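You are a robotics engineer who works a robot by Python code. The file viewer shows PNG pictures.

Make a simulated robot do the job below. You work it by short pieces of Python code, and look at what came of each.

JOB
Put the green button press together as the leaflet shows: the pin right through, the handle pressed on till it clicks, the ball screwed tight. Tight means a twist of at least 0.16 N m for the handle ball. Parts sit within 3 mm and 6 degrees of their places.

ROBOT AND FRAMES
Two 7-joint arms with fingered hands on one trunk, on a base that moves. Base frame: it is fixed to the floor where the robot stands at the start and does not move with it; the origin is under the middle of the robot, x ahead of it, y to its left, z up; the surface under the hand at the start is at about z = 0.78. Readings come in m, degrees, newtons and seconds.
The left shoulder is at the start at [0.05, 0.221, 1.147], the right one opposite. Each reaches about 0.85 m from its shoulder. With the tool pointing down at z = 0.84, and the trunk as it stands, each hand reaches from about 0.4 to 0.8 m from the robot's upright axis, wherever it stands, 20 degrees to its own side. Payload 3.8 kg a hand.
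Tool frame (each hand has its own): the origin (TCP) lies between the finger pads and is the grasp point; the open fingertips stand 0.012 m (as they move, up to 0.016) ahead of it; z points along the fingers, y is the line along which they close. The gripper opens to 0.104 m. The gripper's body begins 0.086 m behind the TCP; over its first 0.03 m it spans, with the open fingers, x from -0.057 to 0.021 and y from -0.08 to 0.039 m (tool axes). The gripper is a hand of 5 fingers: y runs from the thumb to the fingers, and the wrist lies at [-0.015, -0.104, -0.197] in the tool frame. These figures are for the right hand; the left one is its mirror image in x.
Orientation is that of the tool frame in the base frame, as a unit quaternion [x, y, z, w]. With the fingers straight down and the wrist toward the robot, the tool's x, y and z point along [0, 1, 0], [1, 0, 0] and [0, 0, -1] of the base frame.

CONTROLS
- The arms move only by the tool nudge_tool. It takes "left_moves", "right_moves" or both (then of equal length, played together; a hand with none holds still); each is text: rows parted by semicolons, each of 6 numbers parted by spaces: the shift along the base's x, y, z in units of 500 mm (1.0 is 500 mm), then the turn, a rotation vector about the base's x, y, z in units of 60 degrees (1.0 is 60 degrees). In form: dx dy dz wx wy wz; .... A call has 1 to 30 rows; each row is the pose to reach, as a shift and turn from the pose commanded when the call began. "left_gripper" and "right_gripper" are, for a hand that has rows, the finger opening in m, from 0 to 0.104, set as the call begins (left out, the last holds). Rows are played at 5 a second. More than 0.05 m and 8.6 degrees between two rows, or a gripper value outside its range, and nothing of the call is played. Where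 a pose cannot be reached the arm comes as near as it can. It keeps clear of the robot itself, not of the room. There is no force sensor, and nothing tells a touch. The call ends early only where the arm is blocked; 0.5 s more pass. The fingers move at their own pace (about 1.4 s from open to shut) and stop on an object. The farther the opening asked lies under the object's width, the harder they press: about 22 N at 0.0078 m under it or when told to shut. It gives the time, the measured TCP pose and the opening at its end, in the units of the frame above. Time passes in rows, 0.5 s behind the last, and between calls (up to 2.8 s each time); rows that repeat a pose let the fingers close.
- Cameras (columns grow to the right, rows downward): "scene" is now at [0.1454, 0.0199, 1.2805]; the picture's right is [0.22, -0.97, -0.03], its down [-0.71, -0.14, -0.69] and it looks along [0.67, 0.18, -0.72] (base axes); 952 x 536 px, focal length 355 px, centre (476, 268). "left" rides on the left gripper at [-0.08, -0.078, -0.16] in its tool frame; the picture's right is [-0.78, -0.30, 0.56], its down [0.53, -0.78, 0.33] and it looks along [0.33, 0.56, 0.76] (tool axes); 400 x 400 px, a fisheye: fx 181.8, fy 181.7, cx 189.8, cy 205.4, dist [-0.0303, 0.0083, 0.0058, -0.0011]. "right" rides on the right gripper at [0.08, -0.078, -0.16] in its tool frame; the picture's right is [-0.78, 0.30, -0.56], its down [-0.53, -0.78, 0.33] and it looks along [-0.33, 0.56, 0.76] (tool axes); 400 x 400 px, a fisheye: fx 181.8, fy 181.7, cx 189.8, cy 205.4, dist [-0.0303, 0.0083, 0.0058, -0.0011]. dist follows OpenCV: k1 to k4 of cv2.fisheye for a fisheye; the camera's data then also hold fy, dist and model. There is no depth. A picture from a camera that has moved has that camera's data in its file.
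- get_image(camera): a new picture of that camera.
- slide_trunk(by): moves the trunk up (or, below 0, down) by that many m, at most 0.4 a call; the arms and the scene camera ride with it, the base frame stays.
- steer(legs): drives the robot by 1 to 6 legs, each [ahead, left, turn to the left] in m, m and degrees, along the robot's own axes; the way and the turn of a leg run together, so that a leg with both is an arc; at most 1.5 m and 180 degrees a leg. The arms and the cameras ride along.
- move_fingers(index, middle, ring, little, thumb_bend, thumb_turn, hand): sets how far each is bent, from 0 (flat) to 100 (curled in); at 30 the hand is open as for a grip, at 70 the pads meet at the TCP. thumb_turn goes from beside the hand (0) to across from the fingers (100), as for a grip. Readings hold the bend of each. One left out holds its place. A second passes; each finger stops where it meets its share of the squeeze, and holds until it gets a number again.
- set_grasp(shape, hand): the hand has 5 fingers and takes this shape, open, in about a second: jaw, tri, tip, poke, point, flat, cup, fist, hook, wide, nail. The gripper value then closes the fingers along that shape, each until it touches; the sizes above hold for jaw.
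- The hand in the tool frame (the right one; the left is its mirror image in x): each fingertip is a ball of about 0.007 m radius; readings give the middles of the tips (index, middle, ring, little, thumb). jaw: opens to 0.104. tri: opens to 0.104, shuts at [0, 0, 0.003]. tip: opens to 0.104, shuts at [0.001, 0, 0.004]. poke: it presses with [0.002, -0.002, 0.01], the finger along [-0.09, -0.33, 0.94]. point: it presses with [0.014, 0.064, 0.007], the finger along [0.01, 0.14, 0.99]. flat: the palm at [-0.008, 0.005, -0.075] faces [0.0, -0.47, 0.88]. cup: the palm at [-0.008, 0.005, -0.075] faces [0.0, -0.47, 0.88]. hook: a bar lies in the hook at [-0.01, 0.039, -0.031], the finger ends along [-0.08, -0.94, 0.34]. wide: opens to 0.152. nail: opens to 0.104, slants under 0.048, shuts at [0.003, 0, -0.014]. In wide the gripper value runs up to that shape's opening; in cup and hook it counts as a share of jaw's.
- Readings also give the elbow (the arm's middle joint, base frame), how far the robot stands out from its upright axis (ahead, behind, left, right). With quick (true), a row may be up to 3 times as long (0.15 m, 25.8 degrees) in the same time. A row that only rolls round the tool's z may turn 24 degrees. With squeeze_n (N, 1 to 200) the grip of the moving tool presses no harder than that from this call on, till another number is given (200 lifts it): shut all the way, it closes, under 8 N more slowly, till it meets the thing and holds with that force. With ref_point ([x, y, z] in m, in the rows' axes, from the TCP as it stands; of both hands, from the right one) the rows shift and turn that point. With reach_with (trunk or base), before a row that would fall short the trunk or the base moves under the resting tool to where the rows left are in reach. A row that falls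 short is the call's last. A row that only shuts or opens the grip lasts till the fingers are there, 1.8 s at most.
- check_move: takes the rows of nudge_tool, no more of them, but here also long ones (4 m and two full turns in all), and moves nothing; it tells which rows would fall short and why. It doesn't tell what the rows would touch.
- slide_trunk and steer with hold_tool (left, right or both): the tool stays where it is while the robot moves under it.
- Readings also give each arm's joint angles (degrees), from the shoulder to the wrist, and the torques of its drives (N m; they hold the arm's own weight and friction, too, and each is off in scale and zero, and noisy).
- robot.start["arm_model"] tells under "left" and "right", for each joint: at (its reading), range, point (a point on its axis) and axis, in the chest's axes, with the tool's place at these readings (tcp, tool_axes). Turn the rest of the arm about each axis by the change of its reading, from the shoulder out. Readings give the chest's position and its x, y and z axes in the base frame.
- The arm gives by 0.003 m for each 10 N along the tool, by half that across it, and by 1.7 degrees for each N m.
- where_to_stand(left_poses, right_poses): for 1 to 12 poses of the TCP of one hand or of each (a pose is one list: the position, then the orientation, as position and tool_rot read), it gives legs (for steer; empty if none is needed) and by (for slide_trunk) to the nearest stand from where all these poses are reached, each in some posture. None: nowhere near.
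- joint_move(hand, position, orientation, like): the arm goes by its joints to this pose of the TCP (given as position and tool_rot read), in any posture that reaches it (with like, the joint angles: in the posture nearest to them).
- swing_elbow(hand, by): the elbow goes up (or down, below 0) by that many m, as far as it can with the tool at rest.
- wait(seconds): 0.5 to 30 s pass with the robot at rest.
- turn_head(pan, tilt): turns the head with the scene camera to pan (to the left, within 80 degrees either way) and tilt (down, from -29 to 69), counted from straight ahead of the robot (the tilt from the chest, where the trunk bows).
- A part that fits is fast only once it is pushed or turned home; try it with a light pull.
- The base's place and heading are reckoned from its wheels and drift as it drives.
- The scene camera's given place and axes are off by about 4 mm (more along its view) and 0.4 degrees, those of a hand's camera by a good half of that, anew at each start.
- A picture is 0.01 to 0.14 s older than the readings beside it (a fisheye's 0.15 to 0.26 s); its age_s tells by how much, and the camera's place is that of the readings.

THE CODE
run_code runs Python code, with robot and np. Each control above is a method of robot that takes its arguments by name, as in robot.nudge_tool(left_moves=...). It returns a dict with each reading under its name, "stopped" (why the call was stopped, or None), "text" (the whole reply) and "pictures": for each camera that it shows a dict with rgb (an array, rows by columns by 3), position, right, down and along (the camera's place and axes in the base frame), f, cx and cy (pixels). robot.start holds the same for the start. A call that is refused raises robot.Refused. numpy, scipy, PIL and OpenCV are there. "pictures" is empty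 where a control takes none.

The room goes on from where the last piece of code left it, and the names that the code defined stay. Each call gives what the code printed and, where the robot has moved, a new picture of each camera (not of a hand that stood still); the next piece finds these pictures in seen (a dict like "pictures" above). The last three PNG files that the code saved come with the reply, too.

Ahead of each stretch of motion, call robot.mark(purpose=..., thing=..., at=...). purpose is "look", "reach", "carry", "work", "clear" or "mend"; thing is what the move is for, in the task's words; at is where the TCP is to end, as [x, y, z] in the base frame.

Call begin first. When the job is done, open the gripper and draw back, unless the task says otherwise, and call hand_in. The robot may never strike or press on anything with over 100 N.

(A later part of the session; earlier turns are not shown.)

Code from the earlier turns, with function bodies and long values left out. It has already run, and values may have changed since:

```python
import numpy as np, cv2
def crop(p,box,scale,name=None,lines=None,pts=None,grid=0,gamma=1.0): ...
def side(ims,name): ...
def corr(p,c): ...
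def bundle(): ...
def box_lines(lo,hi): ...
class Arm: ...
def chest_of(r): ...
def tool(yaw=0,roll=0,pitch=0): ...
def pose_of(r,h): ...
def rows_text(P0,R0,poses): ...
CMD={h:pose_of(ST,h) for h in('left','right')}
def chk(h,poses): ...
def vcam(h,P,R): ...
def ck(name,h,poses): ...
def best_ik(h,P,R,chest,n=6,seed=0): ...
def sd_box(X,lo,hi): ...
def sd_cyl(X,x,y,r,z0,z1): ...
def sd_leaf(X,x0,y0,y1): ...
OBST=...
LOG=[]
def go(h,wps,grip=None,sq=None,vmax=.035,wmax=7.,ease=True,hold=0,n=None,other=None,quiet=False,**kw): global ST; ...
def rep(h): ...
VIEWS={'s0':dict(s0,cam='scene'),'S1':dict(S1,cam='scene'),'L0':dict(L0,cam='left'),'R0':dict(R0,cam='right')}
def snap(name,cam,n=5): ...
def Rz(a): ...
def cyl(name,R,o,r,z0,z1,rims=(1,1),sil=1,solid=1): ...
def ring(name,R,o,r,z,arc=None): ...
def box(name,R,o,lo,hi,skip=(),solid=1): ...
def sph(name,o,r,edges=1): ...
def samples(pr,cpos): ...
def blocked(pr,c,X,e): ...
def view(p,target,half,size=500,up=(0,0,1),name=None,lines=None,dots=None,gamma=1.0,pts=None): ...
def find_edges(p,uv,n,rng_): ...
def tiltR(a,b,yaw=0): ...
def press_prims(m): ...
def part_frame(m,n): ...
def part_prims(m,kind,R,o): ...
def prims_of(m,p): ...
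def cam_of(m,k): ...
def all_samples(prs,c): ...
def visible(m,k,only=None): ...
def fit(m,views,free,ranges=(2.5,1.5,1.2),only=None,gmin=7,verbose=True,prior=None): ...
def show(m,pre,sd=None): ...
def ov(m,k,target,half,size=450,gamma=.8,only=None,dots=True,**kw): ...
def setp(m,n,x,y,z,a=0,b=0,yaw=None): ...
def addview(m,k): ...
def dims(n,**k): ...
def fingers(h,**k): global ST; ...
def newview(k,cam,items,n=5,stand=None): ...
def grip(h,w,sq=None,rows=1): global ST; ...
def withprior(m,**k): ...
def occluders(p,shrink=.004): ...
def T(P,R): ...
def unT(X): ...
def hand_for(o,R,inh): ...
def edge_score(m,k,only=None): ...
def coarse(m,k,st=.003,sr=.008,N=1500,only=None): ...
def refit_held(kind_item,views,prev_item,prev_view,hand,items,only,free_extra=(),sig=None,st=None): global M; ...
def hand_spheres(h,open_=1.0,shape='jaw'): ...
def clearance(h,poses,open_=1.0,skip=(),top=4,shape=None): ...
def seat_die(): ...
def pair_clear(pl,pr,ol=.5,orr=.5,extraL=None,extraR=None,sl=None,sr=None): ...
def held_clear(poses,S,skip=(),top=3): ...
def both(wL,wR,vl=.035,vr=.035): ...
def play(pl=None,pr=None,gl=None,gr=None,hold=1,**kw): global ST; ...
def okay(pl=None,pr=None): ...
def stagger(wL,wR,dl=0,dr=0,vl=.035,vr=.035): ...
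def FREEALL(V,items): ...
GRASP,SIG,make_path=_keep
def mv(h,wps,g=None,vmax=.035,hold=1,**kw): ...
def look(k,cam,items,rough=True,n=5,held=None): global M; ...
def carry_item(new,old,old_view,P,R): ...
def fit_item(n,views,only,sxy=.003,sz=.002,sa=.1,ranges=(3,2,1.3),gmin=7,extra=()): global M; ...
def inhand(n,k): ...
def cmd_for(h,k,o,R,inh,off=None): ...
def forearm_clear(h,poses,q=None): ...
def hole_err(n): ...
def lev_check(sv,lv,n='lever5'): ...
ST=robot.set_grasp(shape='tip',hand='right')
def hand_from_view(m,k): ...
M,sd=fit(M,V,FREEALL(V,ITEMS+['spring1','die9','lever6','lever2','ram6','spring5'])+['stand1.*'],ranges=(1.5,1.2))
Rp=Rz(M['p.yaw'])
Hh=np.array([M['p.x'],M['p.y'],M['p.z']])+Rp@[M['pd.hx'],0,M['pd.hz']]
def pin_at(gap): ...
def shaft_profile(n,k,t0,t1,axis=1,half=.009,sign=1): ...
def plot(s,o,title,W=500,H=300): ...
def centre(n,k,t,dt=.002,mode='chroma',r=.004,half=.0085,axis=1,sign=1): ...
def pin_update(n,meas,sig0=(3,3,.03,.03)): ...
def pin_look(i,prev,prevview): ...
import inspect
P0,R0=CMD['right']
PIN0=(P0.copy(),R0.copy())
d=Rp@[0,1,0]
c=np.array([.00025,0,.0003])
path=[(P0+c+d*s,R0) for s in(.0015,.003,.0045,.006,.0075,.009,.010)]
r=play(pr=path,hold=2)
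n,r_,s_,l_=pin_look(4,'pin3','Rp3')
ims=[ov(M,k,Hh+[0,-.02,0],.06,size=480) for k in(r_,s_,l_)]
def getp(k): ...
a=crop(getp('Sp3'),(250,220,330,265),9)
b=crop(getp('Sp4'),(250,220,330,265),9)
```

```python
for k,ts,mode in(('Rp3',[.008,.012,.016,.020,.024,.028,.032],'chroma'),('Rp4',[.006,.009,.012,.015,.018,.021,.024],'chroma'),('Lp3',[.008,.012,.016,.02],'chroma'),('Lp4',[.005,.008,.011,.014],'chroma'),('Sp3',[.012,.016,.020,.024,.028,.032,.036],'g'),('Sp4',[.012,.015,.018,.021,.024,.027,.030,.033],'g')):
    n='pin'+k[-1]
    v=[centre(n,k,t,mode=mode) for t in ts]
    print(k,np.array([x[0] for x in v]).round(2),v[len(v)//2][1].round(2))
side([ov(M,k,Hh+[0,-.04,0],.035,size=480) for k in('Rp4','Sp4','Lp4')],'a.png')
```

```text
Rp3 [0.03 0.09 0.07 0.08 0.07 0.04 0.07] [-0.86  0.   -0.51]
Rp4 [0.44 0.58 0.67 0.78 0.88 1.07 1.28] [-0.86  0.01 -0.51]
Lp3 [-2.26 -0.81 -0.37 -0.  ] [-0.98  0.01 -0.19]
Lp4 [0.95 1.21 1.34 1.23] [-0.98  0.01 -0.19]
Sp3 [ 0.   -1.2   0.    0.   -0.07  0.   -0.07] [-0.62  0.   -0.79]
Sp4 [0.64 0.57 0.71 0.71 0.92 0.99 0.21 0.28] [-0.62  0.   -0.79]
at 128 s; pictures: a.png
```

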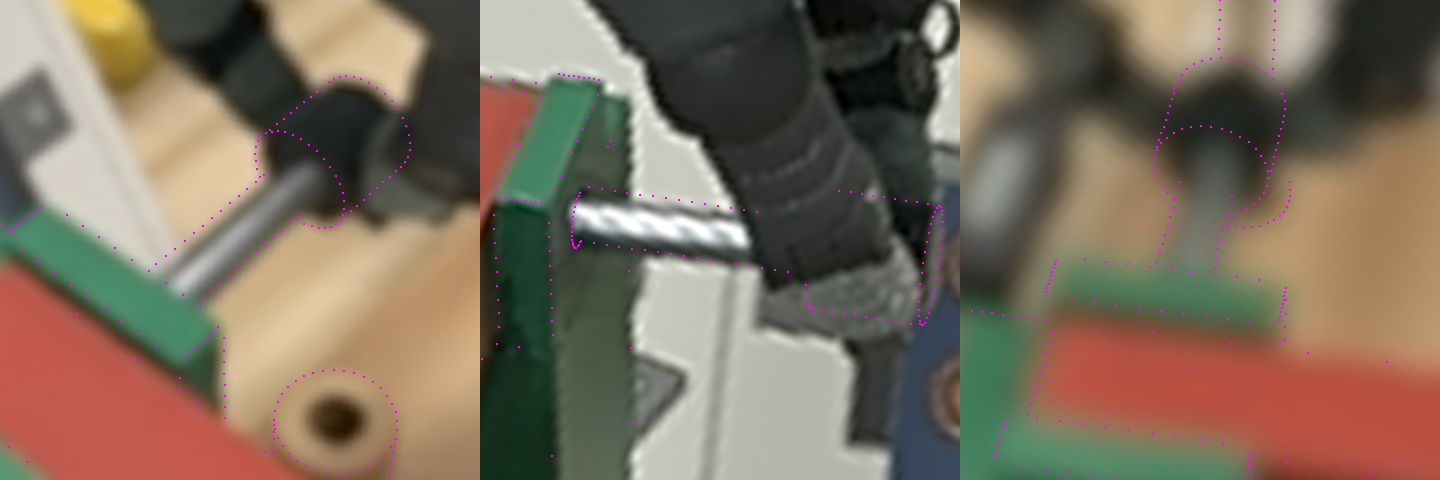

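```python
pin_update('pin4',[('Rp4',[.006,.009,.012,.015,.018,.021,.024],'chroma',.3),('Sp4',[.012,.015,.018,.021,.024,.027],'g',.3),('Lp4',[.005,.008,.011,.014],'chroma',.5)])
Rq,oq=part_frame(M,'pin4')
for t in(-.008,0,.018,.036,.0414): print(t,((Rp.T@(oq+Rq@[0,t,0]-Hh))*1000).round(2))
print(hand_from_view(M,'Rp3')[0]-PIN0[0], hand_from_view(M,'Rp4')[0]-CMD['right'][0])
print([ (l['right_position'],l['right_joint torques']) for l in LOG[-3:]])
```

```text
Rp4 [0.44 0.58 0.67 0.78 0.88 1.07 1.28] mean 0.81 slope 0.044 [-0.86  0.01 -0.51]
Sp4 [0.64 0.57 0.71 0.71 0.92 0.99] mean 0.76 slope 0.027 [-0.62  0.   -0.79]
Lp4 [0.95 1.21 1.34 1.23] mean 1.18 slope 0.032 [-0.98  0.01 -0.19]
step [-1.783 -0.273 -0.023 -0.017] sd [0.742 0.813 0.019 0.023] 
tip from hole axis (x, gap, z) mm [-0.69 -5.52 -0.01] yaw,pitch [ 0.8 -1. ]
-0.008 [ -0.04 -62.74   0.84]
0 [ -0.14 -54.75   0.71]
0.018 [ -0.38 -36.75   0.4 ]
0.036 [ -0.62 -18.75   0.09]
0.0414 [ -0.69 -13.36  -0.01]
[ 0.0002 -0.0003 -0.0003] [ 0.0011 -0.0004  0.    ]
[([0.5311, 0.164, 0.9818], [16.16, 0.03, 9.81, 1.58, -0.66, 0.07, -0.06]), ([0.5275, 0.1632, 0.985], [16.49, -0.26, 9.98, 1.22, -0.73, 0.07, 0.03]), ([0.5284, 0.1719, 0.9863], [16.94, -0.82, 10.15, 2.19, -0.64, 0.06, 0.01])]
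at 128 s; pictures: none, as the robot has not moved
```

```python
P0,R0=CMD['right']
c=np.array([-.0006,0,-.0007])
path=[(P0+c*f+d*s,R0) for f,s in((.6,.001),(1,.002),(1,.0035),(1,.005),(1,.007),(1,.009),(1,.011),(1,.012))]
r=play(pr=path,hold=2)
print(r['right_joint torques'],r['right_fingertips'])
n,r_,s_,l_=pin_look(5,'pin4','Rp4')
ims=[ov(M,k,Hh+[0,-.02,0],.045,size=480) for k in(r_,s_,l_)]
side(ims,'a.png')
a=crop(getp('Rp4'),(150,205,215,270),7); b=crop(getp('Rp5'),(150,205,215,270),7)
side([a,b],'b.png')
```

```text
right t 130.0 pos [0.5285 0.1834 0.9845] err mm [ 0.9 -0.7  0.3] rot err [ 0.1  -0.13 -0.28] w 0.0121 q [94.7, 7.0, -80.8, 89.0, 45.8, -102.4, 67.1] chest z 1.1504
[16.1, -0.1, 9.85, 2.13, -0.65, 0.06, -0.07] [[0.0012, 0.0133, 0.0044], [-0.0076, -0.0028, -0.0592], [-0.0246, -0.0039, -0.0658], [-0.0365, -0.0056, -0.0713], [-0.0002, -0.0139, 0.0021]]
coarse Rp5 4.26 -> 4.455 [-0.8  0.3  1.5  0.1 -0.6  0.8]
median px: {'Rp5': (580, 0.18)}
Rp5 hand [0.5285 0.1836 0.9841] minus cmd [ 1.  -0.5 -0.1] [ 0.07 -0.28 -0.36]
median px: {'Sp5': (838, 0.22)}
coarse Lp5 4.057 -> 4.095 [ 1.  -0.7  0.  -0.6  0.6 -0.8]
median px: {'Lp5': (606, 0.26)}
Lp5 hand [0.5796 0.3723 1.0507] minus cmd [ 0.4 -0.9  0.7] [-0.13  0.06  0.01]
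pin5 x=528.0 y=191.9 z=978.0 a=-1.0 b=-0.3 yaw=0.9
at 130 s; pictures: scene, right, a.png, b.png
```

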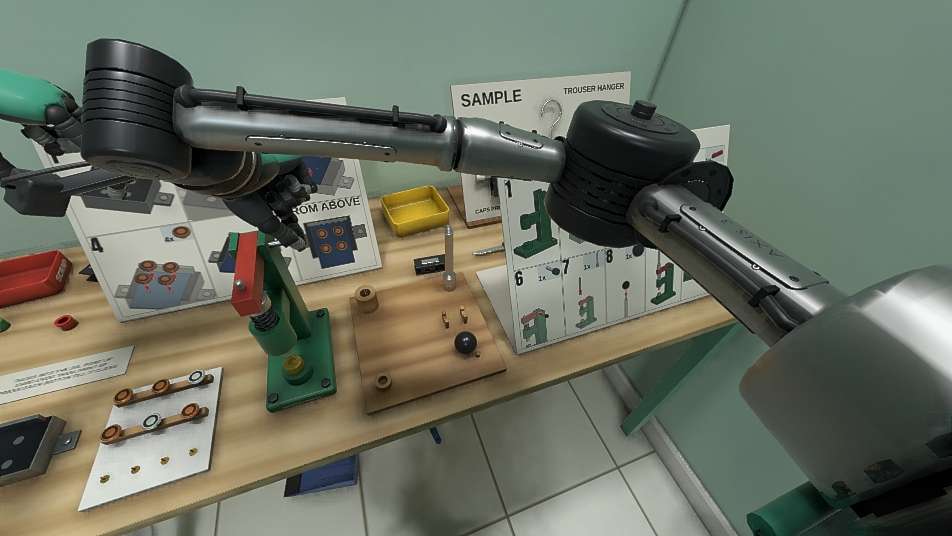

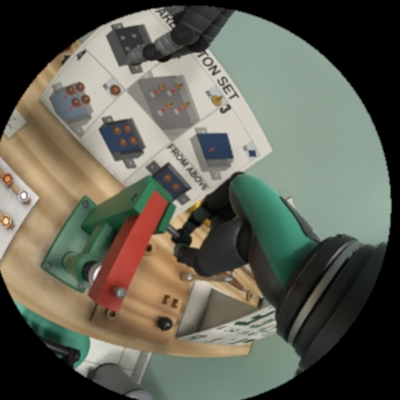

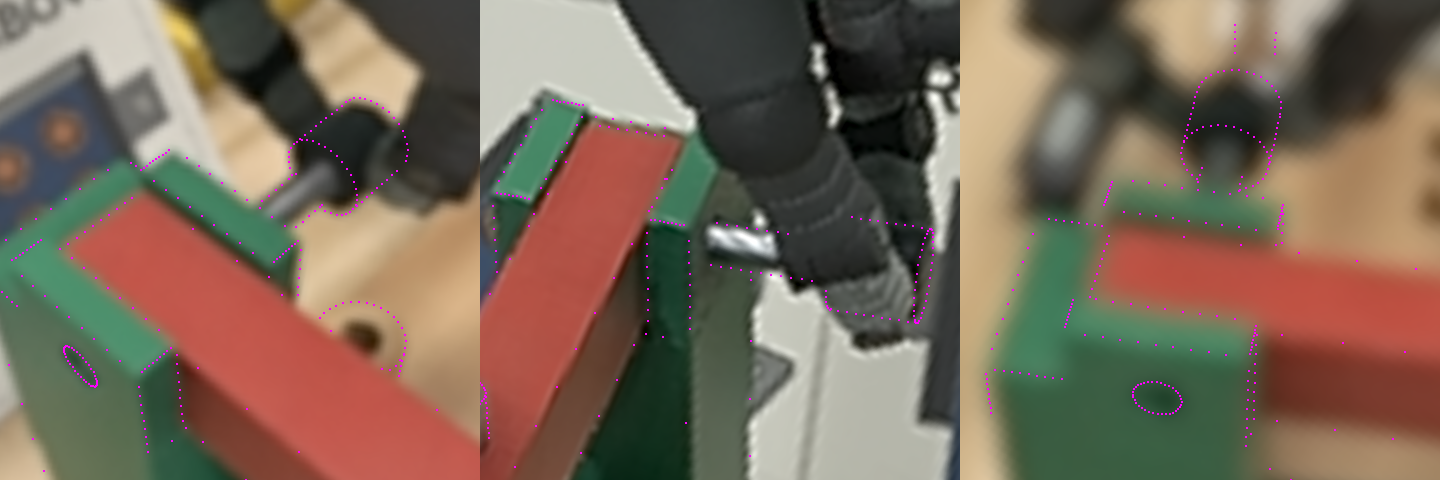

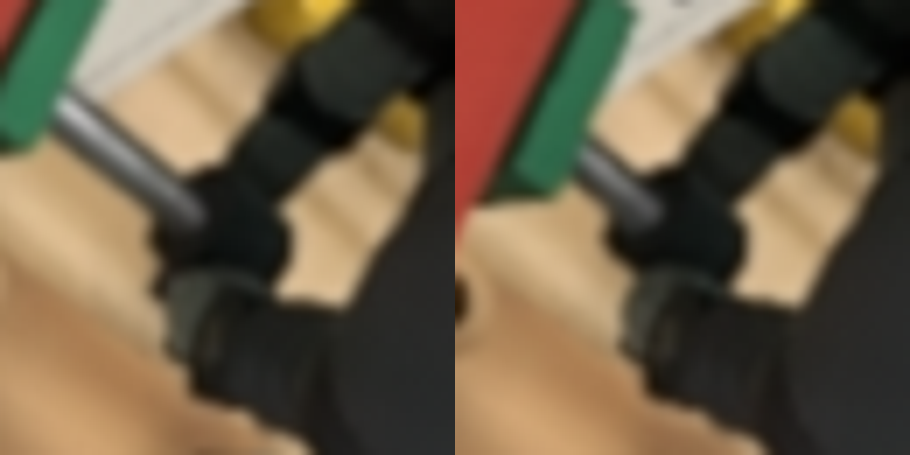

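```python
P0,R0=CMD['right']
for s in(.015,.020,.022,.024): print(s,clearance('right',[(P0+d*s,R0)],open_=.012/.104,shape='tip'))
c=np.array([-.0001,0,0])
path=[(P0+c+d*s,R0) for s in(.002,.005,.008,.0105,.0125,.0145,.0165,.0185,.020)]
r=play(pr=path,hold=2)
print(r['right_joint torques'],r['right_fingertips'])
n,r_,s_,l_=pin_look(6,'pin5','Rp5')
ims=[ov(M,k,Hh+[0,-.01,0],.045,size=480) for k in(r_,s_,l_)]
side(ims,'a.png')
a=crop(getp('Rp5'),(150,205,215,270),7); b=crop(getp('Rp6'),(150,205,215,270),7)
side([a,b],'b.png')
```

```text
0.015 [('column', 3, 0), ('lever', 14, 0), ('spring', 44, 0), ('arm', 58, 0)]
0.02 [('column', -1, 0), ('lever', 9, 0), ('spring', 42, 0), ('arm', 56, 0)]
0.022 [('column', -2, 0), ('lever', 8, 0), ('spring', 42, 0), ('arm', 56, 0)]
0.024 [('column', -4, 0), ('lever', 6, 0), ('spring', 41, 0), ('arm', 55, 0)]
right t 132.3 pos [0.5283 0.2039 0.9845] err mm [ 0.9 -0.2  0.3] rot err [ 0.1  -0.13 -0.28] w 0.0121 q [94.9, 3.0, -80.8, 85.0, 45.3, -102.3, 67.1] chest z 1.1504
[16.28, -0.53, 9.32, 1.97, -0.63, 0.09, 0.03] [[0.0012, 0.0133, 0.0044], [-0.0076, -0.0028, -0.0592], [-0.0246, -0.0039, -0.0658], [-0.0365, -0.0056, -0.0713], [-0.0002, -0.0139, 0.0021]]
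coarse Rp6 4.204 -> 4.388 [ 0.6 -0.6  1.5  0.4 -0.8  0.6]
median px: {'Rp6': (552, 0.22)}
Rp6 hand [0.5284 0.2042 0.9843] minus cmd [1.  0.1 0.1] [ 0.1  -0.31 -0.34]
median px: {'Sp6': (780, 0.21)}
coarse Lp6 4.214 -> 4.263 [ 1.  -0.6  0.5 -0.8  0.7 -1.1]
median px: {'Lp6': (584, 0.32)}
Lp6 hand [0.5796 0.3724 1.051 ] minus cmd [ 0.4 -0.8  1. ] [-0.11  0.06  0.01]
pin6 x=527.9 y=212.5 z=978.2 a=-0.9 b=-0.3 yaw=1.0
at 132 s; pictures: scene, right, a.png, b.png
```

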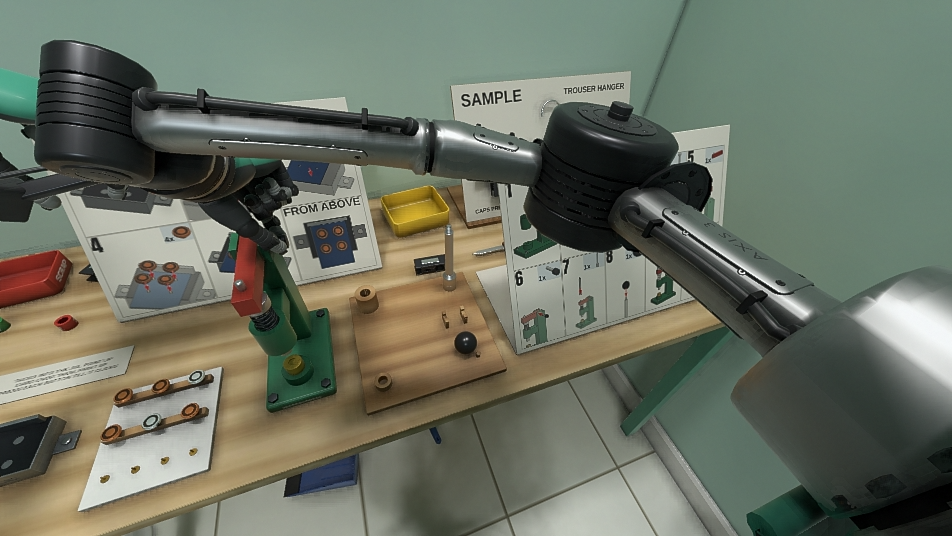

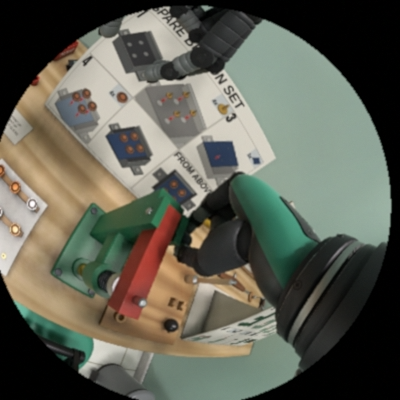

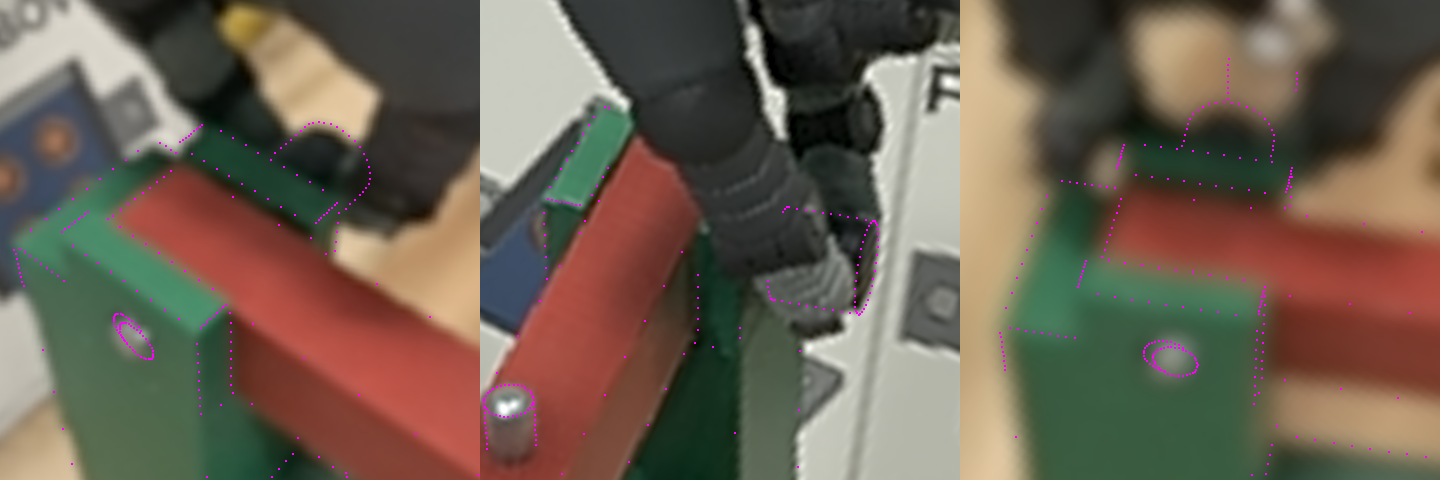

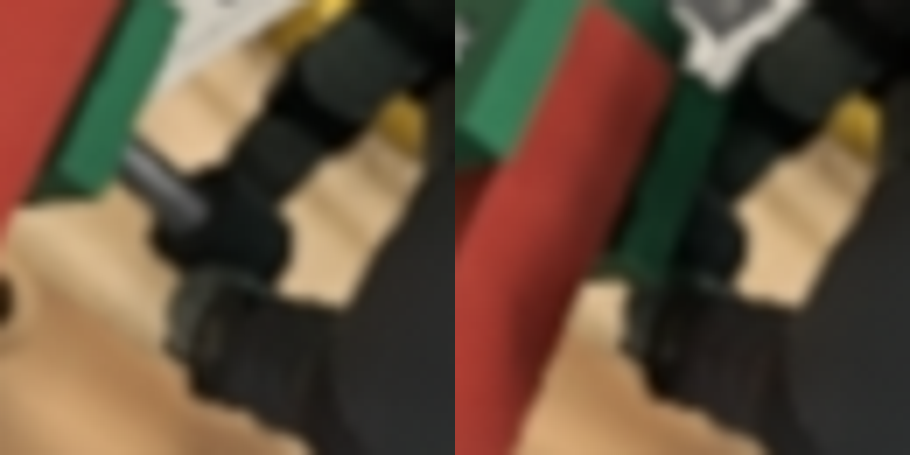

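```python
P0,R0=CMD['right']
path=[(P0+d*s,R0) for s in(.0012,.0024,.0034,.0042,.0048)]
r=play(pr=path,hold=2)
print(r['right_joint torques'],r['right_fingertips'])
n,r_,s_,l_=pin_look(7,'pin6','Rp6')
ims=[ov(M,k,Hh+[0,-.0,0],.045,size=480) for k in(r_,s_,l_)]
side(ims,'a.png')
a=crop(getp('Rp6'),(150,205,215,270),7); b=crop(getp('Rp7'),(150,205,215,270),7)
side([a,b],'b.png')
```

```text
right t 134.1 pos [0.5287 0.2087 0.9848] err mm [ 1.3 -0.2  0.6] rot err [ 0.1  -0.31 -0.42] w 0.013 q [94.8, 2.2, -80.9, 84.2, 45.2, -102.3, 67.2] chest z 1.1505
[15.43, -2.56, 9.46, 2.75, -0.29, 0.6, 0.09] [[0.0009, 0.0123, 0.0041], [-0.0076, -0.0028, -0.0592], [-0.0246, -0.0039, -0.0658], [-0.0365, -0.0056, -0.0713], [0.0003, -0.0133, 0.003]]
coarse Rp7 4.338 -> 4.373 [-0.1 -0.2 -0.9  0.5  0.  -0.1]
median px: {'Rp7': (548, 0.21)}
Rp7 hand [0.5291 0.2069 0.984 ] minus cmd [ 1.7 -2.  -0.2] [ 0.15 -0.26 -0.49]
median px: {'Sp7': (763, 0.18)}
coarse Lp7 4.21 -> 4.245 [-0.5 -0.  -1.8 -1.   0.4 -0.5]
median px: {'Lp7': (555, 0.31)}
Lp7 hand [0.5796 0.3717 1.0515] minus cmd [ 0.4 -1.5  1.5] [-0.12  0.02 -0.02]
pin7 x=528.6 y=215.3 z=977.9 a=-0.9 b=-0.3 yaw=0.8
at 134 s; pictures: scene, right, a.png, b.png
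```

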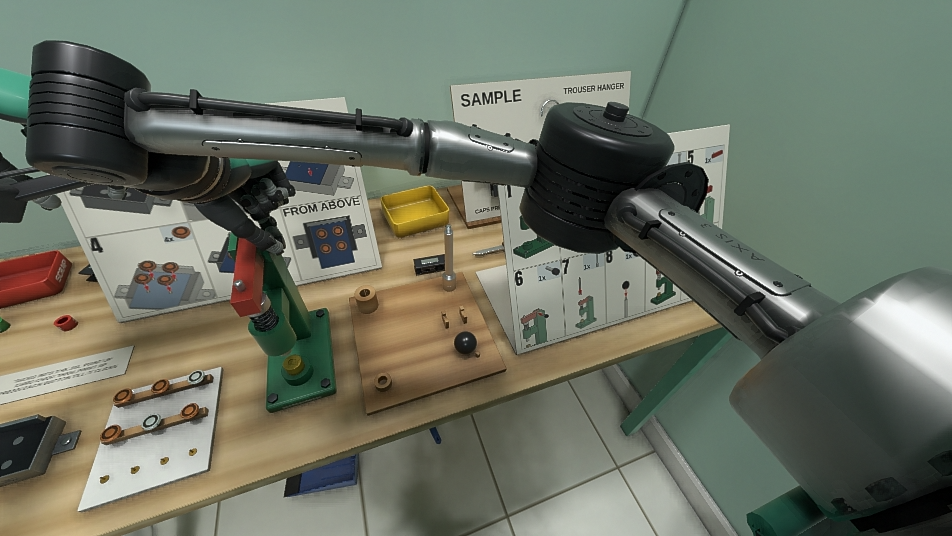

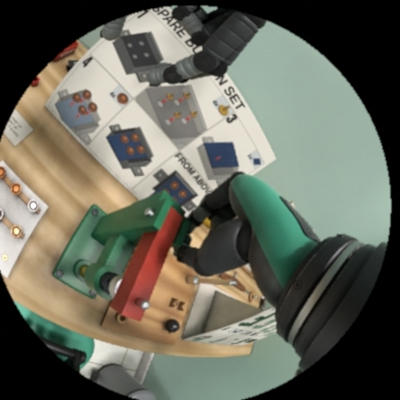

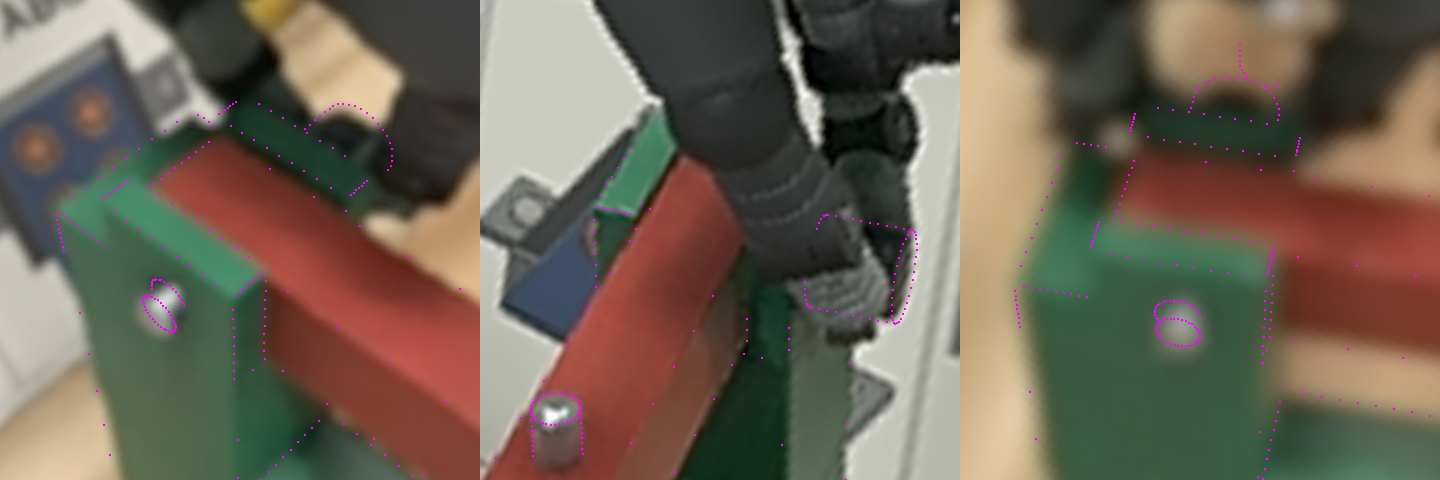

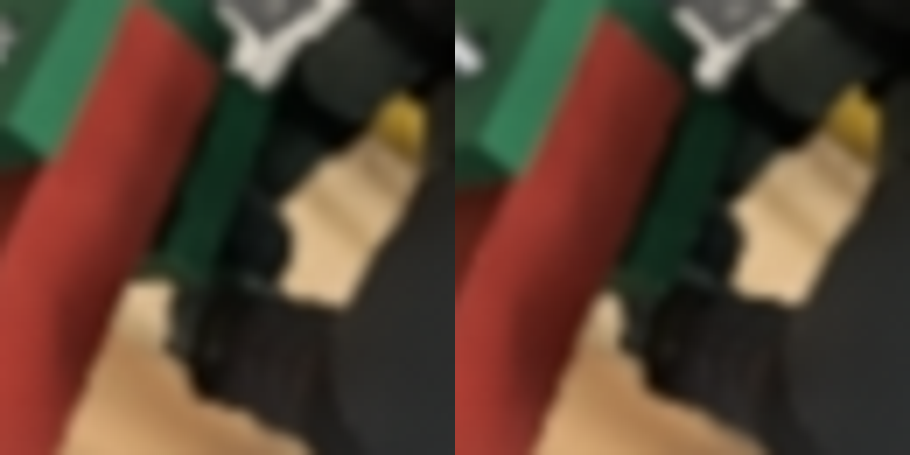

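```python
tg=Hh+[0,.02,0]
side([ov(M,k,tg,.015,size=360,dots=dd) for k in('Rp7','Lp7') for dd in(True,False)],'a.png')
side([ov(M,'Sp7',Hh+[0,-.025,0],.022,size=600,gamma=.5,dots=dd) for dd in(True,False)],'b.png')
side([ov(M,k,Hh+[0,-.025,0],.022,size=360,gamma=.5,dots=dd) for k in('Rp7','Lp7') for dd in(True,False)],'c.png')
```

```text
at 134 s; pictures: a.png, b.png, c.png
```

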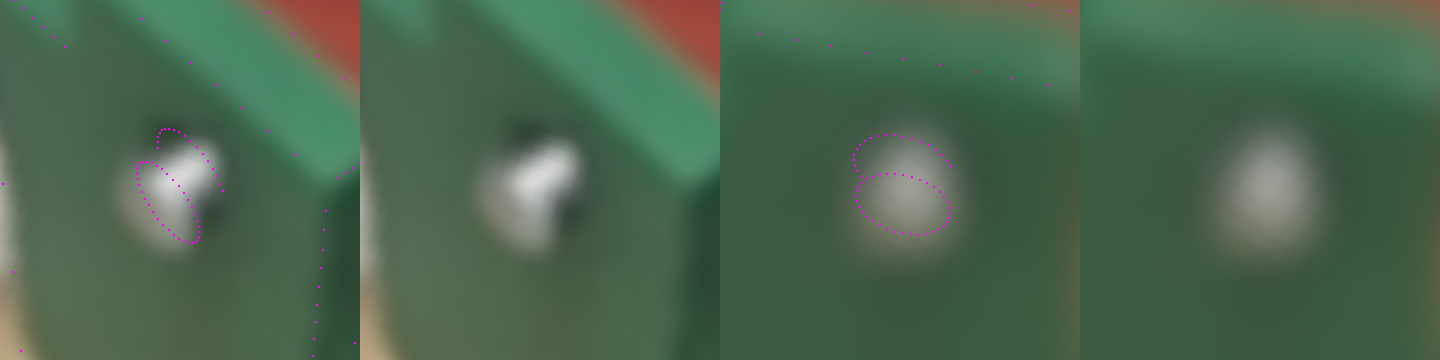

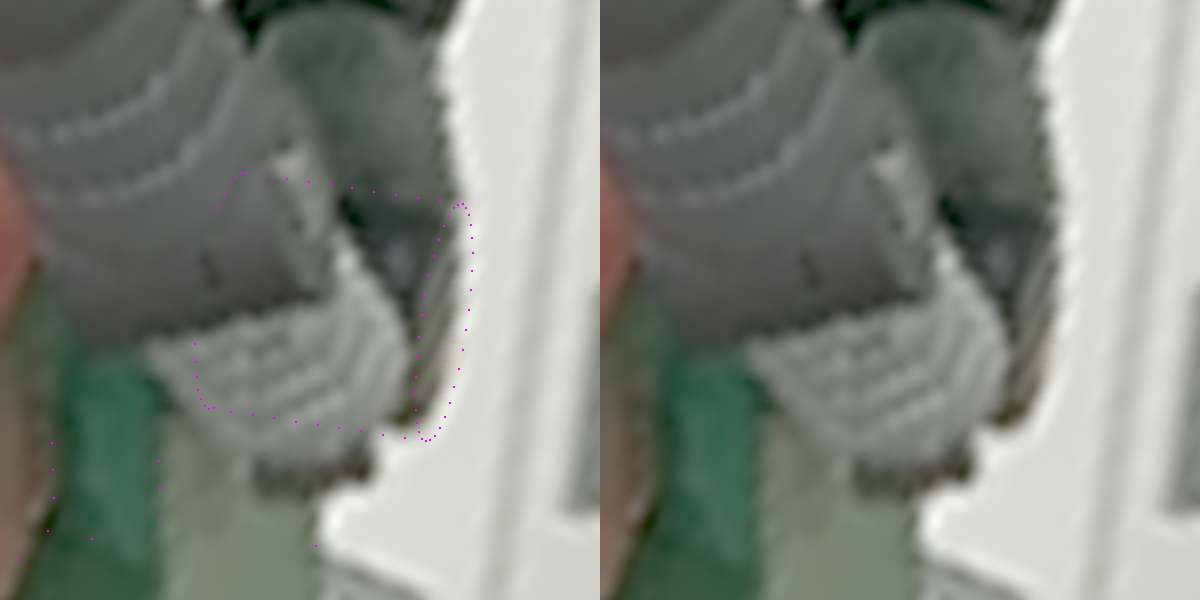

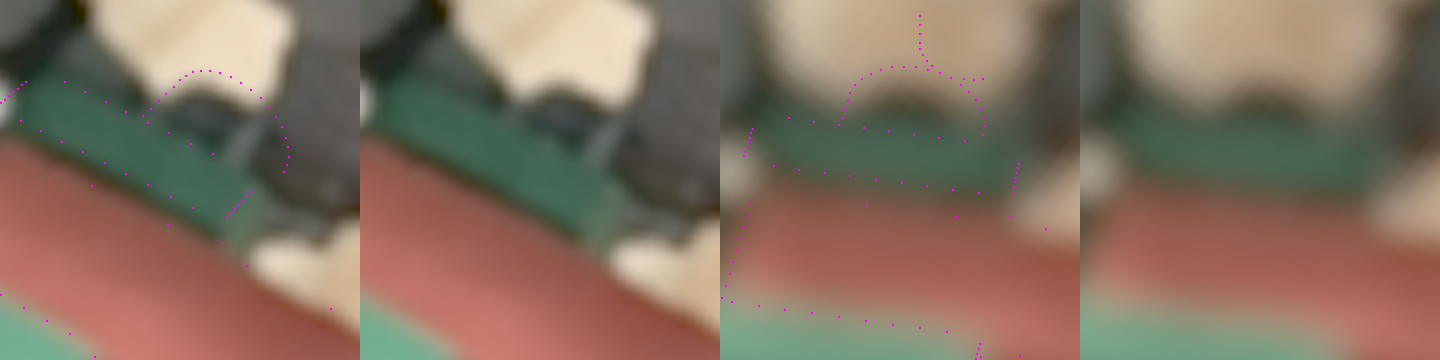

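```python
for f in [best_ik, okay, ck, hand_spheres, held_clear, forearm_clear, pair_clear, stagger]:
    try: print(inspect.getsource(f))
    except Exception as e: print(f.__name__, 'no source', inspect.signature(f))
print(list(OBST))
hx,hy,hz=M['handle0.x'],M['handle0.y'],M['handle0.z']
for yaw in(-45,-30,-15,0,15,30,45):
    for roll in(0,-8,-15):
        print(yaw,roll,clearance('right',[(np.array([hx,hy,hz+.112]),tool(yaw,roll,0))],open_=.035/.104,skip=('handle',),shape='tri',top=2))
```

```text
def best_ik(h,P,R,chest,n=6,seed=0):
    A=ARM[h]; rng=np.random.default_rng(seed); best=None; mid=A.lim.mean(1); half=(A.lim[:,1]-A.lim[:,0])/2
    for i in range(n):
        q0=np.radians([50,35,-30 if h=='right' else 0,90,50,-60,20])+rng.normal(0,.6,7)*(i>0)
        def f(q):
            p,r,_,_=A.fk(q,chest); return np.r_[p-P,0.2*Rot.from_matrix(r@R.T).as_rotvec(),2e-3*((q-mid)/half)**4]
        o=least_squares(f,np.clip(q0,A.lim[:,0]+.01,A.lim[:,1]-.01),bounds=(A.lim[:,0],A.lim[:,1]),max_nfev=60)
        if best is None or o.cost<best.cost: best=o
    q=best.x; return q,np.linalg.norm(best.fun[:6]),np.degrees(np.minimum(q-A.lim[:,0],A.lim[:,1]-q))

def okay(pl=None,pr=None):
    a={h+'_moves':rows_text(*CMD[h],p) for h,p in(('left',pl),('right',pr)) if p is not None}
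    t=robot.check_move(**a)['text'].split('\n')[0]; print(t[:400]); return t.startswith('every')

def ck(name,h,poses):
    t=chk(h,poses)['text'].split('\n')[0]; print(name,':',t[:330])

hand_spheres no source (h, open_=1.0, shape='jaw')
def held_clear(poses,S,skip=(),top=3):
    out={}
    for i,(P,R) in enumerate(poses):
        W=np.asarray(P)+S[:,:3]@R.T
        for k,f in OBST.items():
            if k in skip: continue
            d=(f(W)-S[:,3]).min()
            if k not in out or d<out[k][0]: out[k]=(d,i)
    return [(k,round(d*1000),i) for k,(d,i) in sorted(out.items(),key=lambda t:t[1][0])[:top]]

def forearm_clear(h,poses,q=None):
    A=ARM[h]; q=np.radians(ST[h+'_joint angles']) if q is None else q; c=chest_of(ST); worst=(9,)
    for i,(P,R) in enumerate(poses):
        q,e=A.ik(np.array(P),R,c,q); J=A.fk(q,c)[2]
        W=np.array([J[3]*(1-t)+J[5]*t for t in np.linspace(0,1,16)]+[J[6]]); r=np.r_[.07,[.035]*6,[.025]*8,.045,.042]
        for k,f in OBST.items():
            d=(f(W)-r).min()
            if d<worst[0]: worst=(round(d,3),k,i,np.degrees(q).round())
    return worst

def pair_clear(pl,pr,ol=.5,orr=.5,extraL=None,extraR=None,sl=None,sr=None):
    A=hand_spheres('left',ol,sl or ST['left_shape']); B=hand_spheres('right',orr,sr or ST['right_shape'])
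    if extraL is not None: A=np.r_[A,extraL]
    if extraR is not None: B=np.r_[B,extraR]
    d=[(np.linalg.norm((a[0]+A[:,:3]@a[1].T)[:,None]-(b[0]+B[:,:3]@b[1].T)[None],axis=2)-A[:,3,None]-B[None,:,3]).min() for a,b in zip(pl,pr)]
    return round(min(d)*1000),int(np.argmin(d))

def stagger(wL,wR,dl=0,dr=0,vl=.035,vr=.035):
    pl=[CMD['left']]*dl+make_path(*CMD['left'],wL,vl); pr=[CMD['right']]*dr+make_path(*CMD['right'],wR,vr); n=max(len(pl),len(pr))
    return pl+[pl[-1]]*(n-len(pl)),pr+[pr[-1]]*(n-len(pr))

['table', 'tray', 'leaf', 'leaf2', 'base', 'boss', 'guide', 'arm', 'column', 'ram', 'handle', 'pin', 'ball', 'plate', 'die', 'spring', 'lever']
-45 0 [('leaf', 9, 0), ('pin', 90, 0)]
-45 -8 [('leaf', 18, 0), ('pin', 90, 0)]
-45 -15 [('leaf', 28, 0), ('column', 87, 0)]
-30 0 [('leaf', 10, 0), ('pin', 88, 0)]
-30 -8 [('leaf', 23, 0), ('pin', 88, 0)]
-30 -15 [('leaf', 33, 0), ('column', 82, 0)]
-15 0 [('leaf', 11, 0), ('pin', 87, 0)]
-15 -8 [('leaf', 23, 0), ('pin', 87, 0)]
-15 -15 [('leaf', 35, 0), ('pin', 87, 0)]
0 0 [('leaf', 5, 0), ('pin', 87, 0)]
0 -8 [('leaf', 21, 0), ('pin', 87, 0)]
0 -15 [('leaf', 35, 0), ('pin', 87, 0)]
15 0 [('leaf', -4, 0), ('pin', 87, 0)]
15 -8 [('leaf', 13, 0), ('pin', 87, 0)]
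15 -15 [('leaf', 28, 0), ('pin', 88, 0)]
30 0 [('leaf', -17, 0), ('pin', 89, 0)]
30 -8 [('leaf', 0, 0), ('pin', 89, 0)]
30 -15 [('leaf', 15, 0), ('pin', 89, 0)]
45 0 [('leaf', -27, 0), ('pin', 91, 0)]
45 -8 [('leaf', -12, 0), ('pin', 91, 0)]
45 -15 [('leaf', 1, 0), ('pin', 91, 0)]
at 134 s; pictures: none, as the robot has not moved
```

```python
P0,R0=CMD['right']
RH=tool(-15,-5,0)
cen=np.array([0,.0011,.004])
Cg=np.array([hx,hy,hz+.1292-.017])   # contact centre on the rod
PH=Cg-RH@cen
Ppre=PH+[0,0,.062]
print(PH,Ppre)
path=[(P0,R0),(P0-d*.0015,R0)]+make_path(P0-d*.0015,R0,[(P0+[0,-.022,.004],R0,.012),(P0+[.010,-.08,.012],tool(-5,-12,0)),(Ppre,RH)])
print(len(path),clearance('right',path[3:],open_=.04/.104,shape='tip'),forearm_clear('right',path))
print('open tri',clearance('right',[(Ppre,RH)],open_=1,shape='tri'))
dn=make_path(Ppre,RH,[(PH,RH)],.015)
print('down',clearance('right',dn,open_=.036/.104,shape='tri'))
okay(pr=path)
stud=np.array([M['lever6.x']+M['leverd.sx'],M['lever6.y'],M['lever6.z']]); print('stud',stud)
for yaw in(-15,0,20,40):
    Rr=tool(yaw,-5,0); Pp=stud+[0,0,.1122]-Rr@cen
    ck('place yaw %d'%yaw,'right',[(Ppre,RH),(PH,RH),(PH+[0,0,.12],RH),(Pp+[0,0,.03],Rr),(Pp,Rr)])
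    q,e,mg=best_ik('right',Pp,Rr,chest_of(ST)); print(np.degrees(q).round(),e.round(4),mg.min().round())
```

```text
[ 0.5537 -0.0193  0.9067] [ 0.5537 -0.0193  0.9687]
12 [('column', 12, 0), ('leaf', 17, 8), ('lever', 22, 0), ('handle', 30, 8)] (np.float64(0.083), 'leaf', 11, array([ 87.,  42., -73., 108.,  47., -96.,  71.]))
open tri [('leaf', 17, 0), ('handle', 53, 0), ('pin', 145, 0), ('ball', 150, 0)]
down [('handle', 9, 6), ('leaf', 12, 1), ('pin', 91, 6), ('tray', 106, 6)]
every row is in reach
stud [0.4491 0.2352 0.9893]
place yaw -15 : every row is in reach
[ 138.   -1. -100.   87.   94.  -93.   97.] 0.0 22.0
place yaw 0 : every row is in reach
[134.   5. -97.  94.  88. -87.  86.] 0.0 28.0
place yaw 20 : every row is in reach
[127.  12. -91.  99.  83. -81.  68.] 0.0 34.0
place yaw 40 : every row is in reach
[120.  17. -85. 101.  83. -74.  47.] 0.0 40.0
at 134 s; pictures: scene
```

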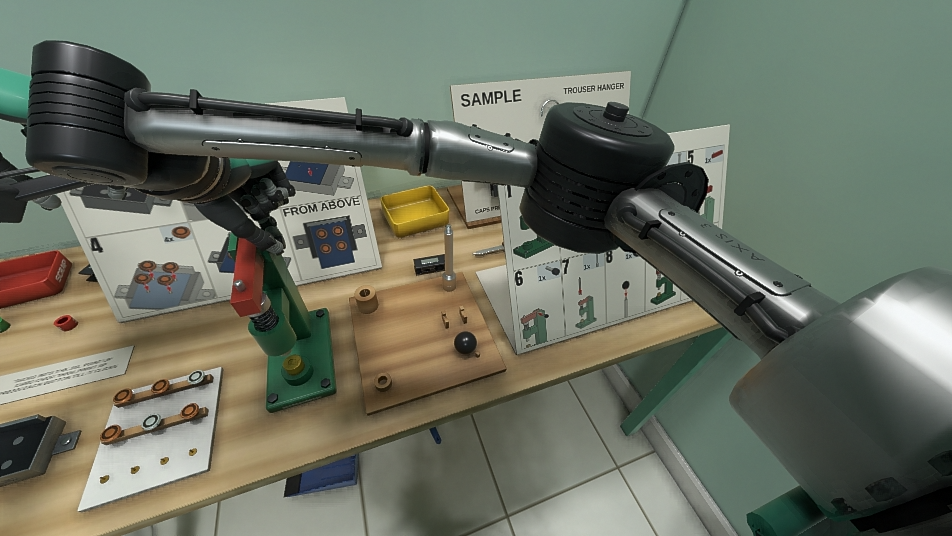

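```python
RH=tool(-15,-8,0); PH=Cg-RH@cen; Ppre=PH+[0,0,.062]
path=[(P0,R0),(P0-d*.0015,R0)]+make_path(P0-d*.0015,R0,[(P0+[0,-.022,.004],R0,.012),(P0+[.010,-.08,.012],tool(-5,-13,0)),(Ppre,RH)])
print(clearance('right',path[3:],open_=.036/.104,shape='tip'),clearance('right',[(Ppre,RH)],open_=1,shape='tri'),clearance('right',make_path(Ppre,RH,[(PH,RH)],.015),open_=.036/.104,shape='tri'))
robot.mark(purpose='reach',thing='handle',at=list(map(float,PH)))
r=play(pr=path,gr=.036,hold=0)
r=robot.set_grasp(shape='tri',hand='right'); ST=r; rep('right')
setp(M,'pin8',*pin_at(-M['pind.L']),0,0,yaw=M['p.yaw'])
NH=['die9','spring5','ram6','lever6','pin8','handle0','ball0']
look('Rh0','right',NH,n=6); look('Sh0','scene',NH,rough=False,n=8); look('Lh0','left',NH,n=8)
side([ov(M,'Sh0',Hh,.04,size=480),ov(M,'Lh0',Hh,.04,size=480),ov(M,'Rh0',Hh,.04,size=480)],'a.png')
side([ov(M,'Sh0',[hx,hy,.87],.09,size=600),ov(M,'Rh0',[hx,hy,.88],.07,size=600)],'b.png')
```

```text
[('column', 12, 0), ('leaf', 20, 8), ('lever', 22, 0), ('handle', 29, 8)] [('leaf', 20, 0), ('handle', 53, 0), ('pin', 145, 0), ('column', 148, 0)] [('handle', 8, 6), ('leaf', 17, 1), ('pin', 91, 6), ('tray', 106, 6)]
right t 137.8 pos [ 0.5545 -0.0199  0.9691] err mm [ 0.8 -0.8  0.4] rot err [ 0.09 -0.43 -0.29] w 0.0388 q [91.7, 41.0, -79.4, 106.2, 48.8, -95.7, 72.6] chest z 1.152
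right t 138.7 pos [ 0.5546 -0.0197  0.9694] err mm [ 0.9 -0.6  0.7] rot err [ 0.09 -0.43 -0.2 ] w 0.0939 q [91.7, 41.0, -79.4, 106.2, 48.8, -95.8, 72.5] chest z 1.152
coarse Rh0 4.532 -> 4.636 [-1.3 -0.9  1.6  0.7  0.3 -0.3]
median px: {'Rh0': (268, 0.19)}
Rh0 hand [ 0.5542 -0.0191  0.9686] minus cmd [ 0.5  0.  -0.1] [ 0.09 -0.48 -0.3 ]
median px: {'Sh0': (858, 0.19)}
coarse Lh0 4.332 -> 4.358 [-0.  -0.9  0.2 -0.2  0.7 -0.3]
median px: {'Lh0': (757, 0.27)}
Lh0 hand [0.5795 0.3722 1.0509] minus cmd [ 0.3 -1.   0.9] [-0.12  0.03  0.  ]
at 139 s; pictures: scene, right, a.png, b.png
```

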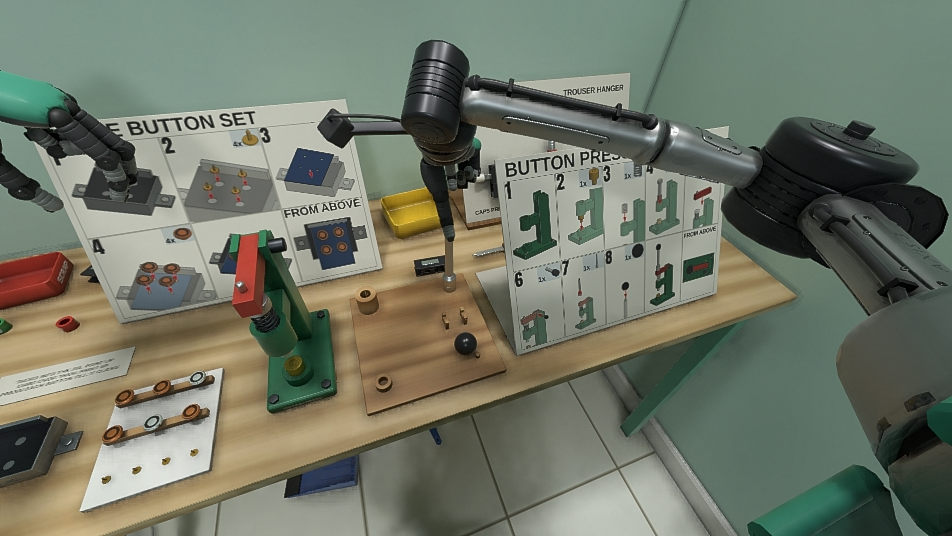

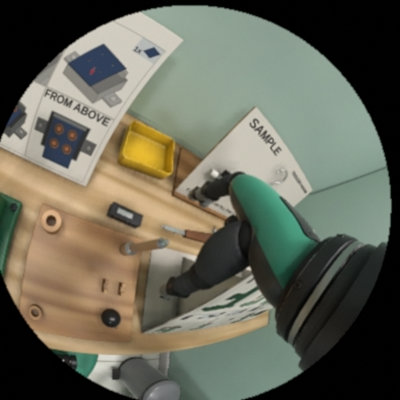

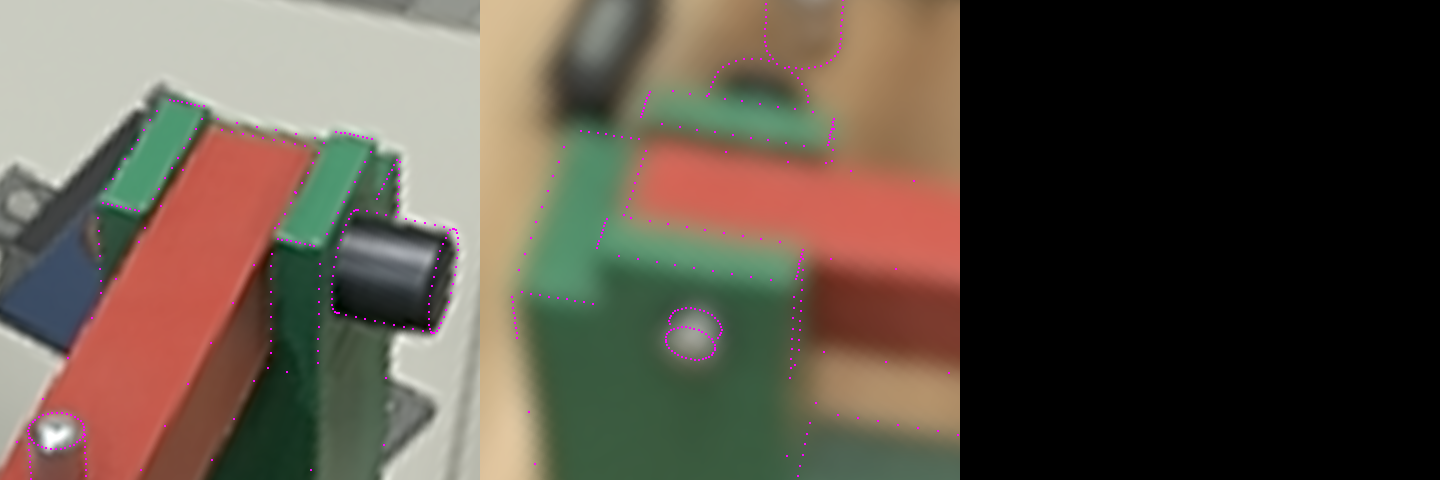

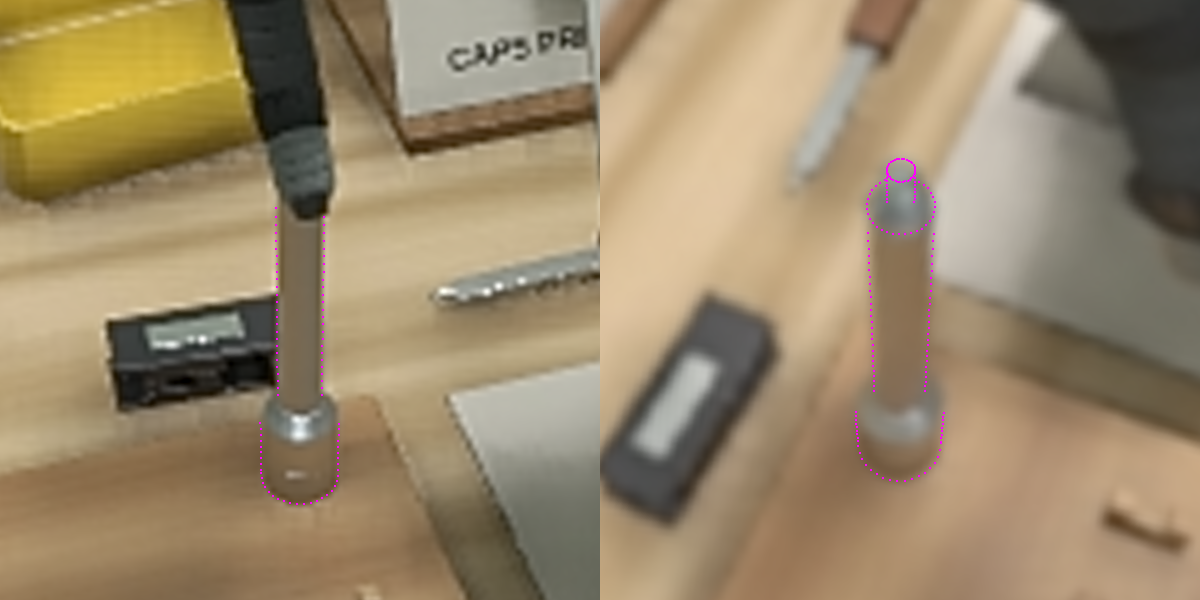

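```python
setp(M,'handle1',hx,hy,hz,0,0)
for k in('Rh0','Sh0'): VIEWS[k]['items']=[i if i!='handle0' else 'handle1' for i in VIEWS[k]['items']]
fit_item('handle1',['Rh0','Sh0'],('socket','rod','thread'),sxy=.002,sz=.0003,sa=.002,gmin=3)
side([ov(M,'Sh0',[hx,hy,.86],.07,size=600),ov(M,'Rh0',[hx,hy,.92],.035,size=600)],'b.png')
print(ST['right_fingertips'])
```

```text
median px: {'Rh0': (163, 0.18), 'Sh0': (87, 0.21)}
handle1 x=554.5(0.2) y=-19.9(0.2) z=790.6(0.3) a=0.0(0.1) b=-0.0(0.1)
[[0.0088, 0.0576, 0.0045], [-0.0104, 0.0517, 0.004], [-0.0245, -0.0067, -0.054], [-0.036, -0.0095, -0.0626], [0.0004, -0.0573, 0.0019]]
at 139 s; pictures: b.png
```

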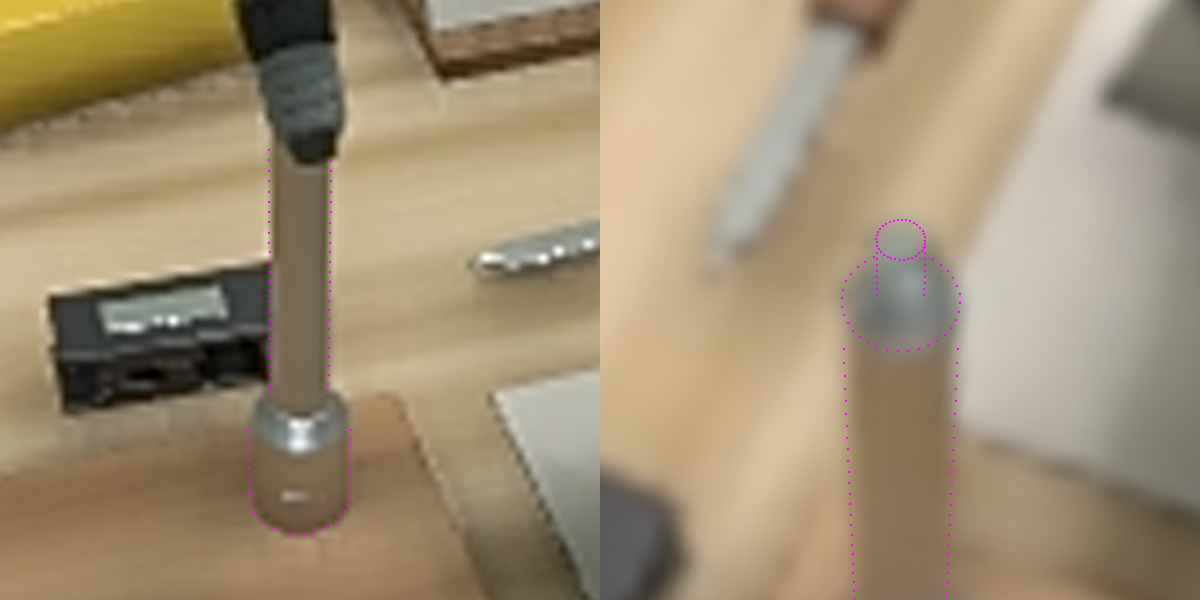

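```python
cen=np.array([0,.0014,.004]); Cg=np.array([M['handle1.x'],M['handle1.y'],hz+.1292-.017])
Pv,Rv=hand_from_view(M,'Rh0'); off=Pv-CMD['right'][0]
PH=Cg-Rv@cen-off
r=mv('right',[(PH,RH)],g=.030,vmax=.016,hold=2)
print(r['right_fingertips'])
NH=['die9','spring5','ram6','lever6','pin8','handle1','ball0']
Ph,Rh=look('Rh1','right',NH,n=6)
print('rod at contact height in tool frame mm',(Rh.T@(Cg-Ph)*1000).round(1))
side([ov(M,'Rh1',[hx,hy,.88],.07,size=600),ov(M,'Rh1',Cg,.03,size=600,gamma=.6)],'b.png')
```

```text
right t 141.1 pos [ 0.5538 -0.0186  0.9069] err mm [1.  0.5 0.2] rot err [ 0.19 -0.35 -0.05] w 0.0279 q [85.6, 41.1, -82.4, 105.9, 42.7, -91.1, 75.5] chest z 1.152
[[0.0089, 0.0224, 0.004], [-0.0094, 0.0221, 0.0037], [-0.0245, -0.0067, -0.054], [-0.0361, -0.0081, -0.0617], [0.0, -0.0219, 0.0033]]
coarse Rh1 4.229 -> 4.719 [-3.  -2.6  0.7  0.5  0.4  1.3]
median px: {'Rh1': (220, 0.22)}
Rh1 hand [ 0.5535 -0.0187  0.9069] minus cmd [0.7 0.4 0.1] [ 0.16 -0.39 -0.27]
rod at contact height in tool frame mm [-0.4  1.3  4.3]
at 141 s; pictures: scene, right, b.png
```

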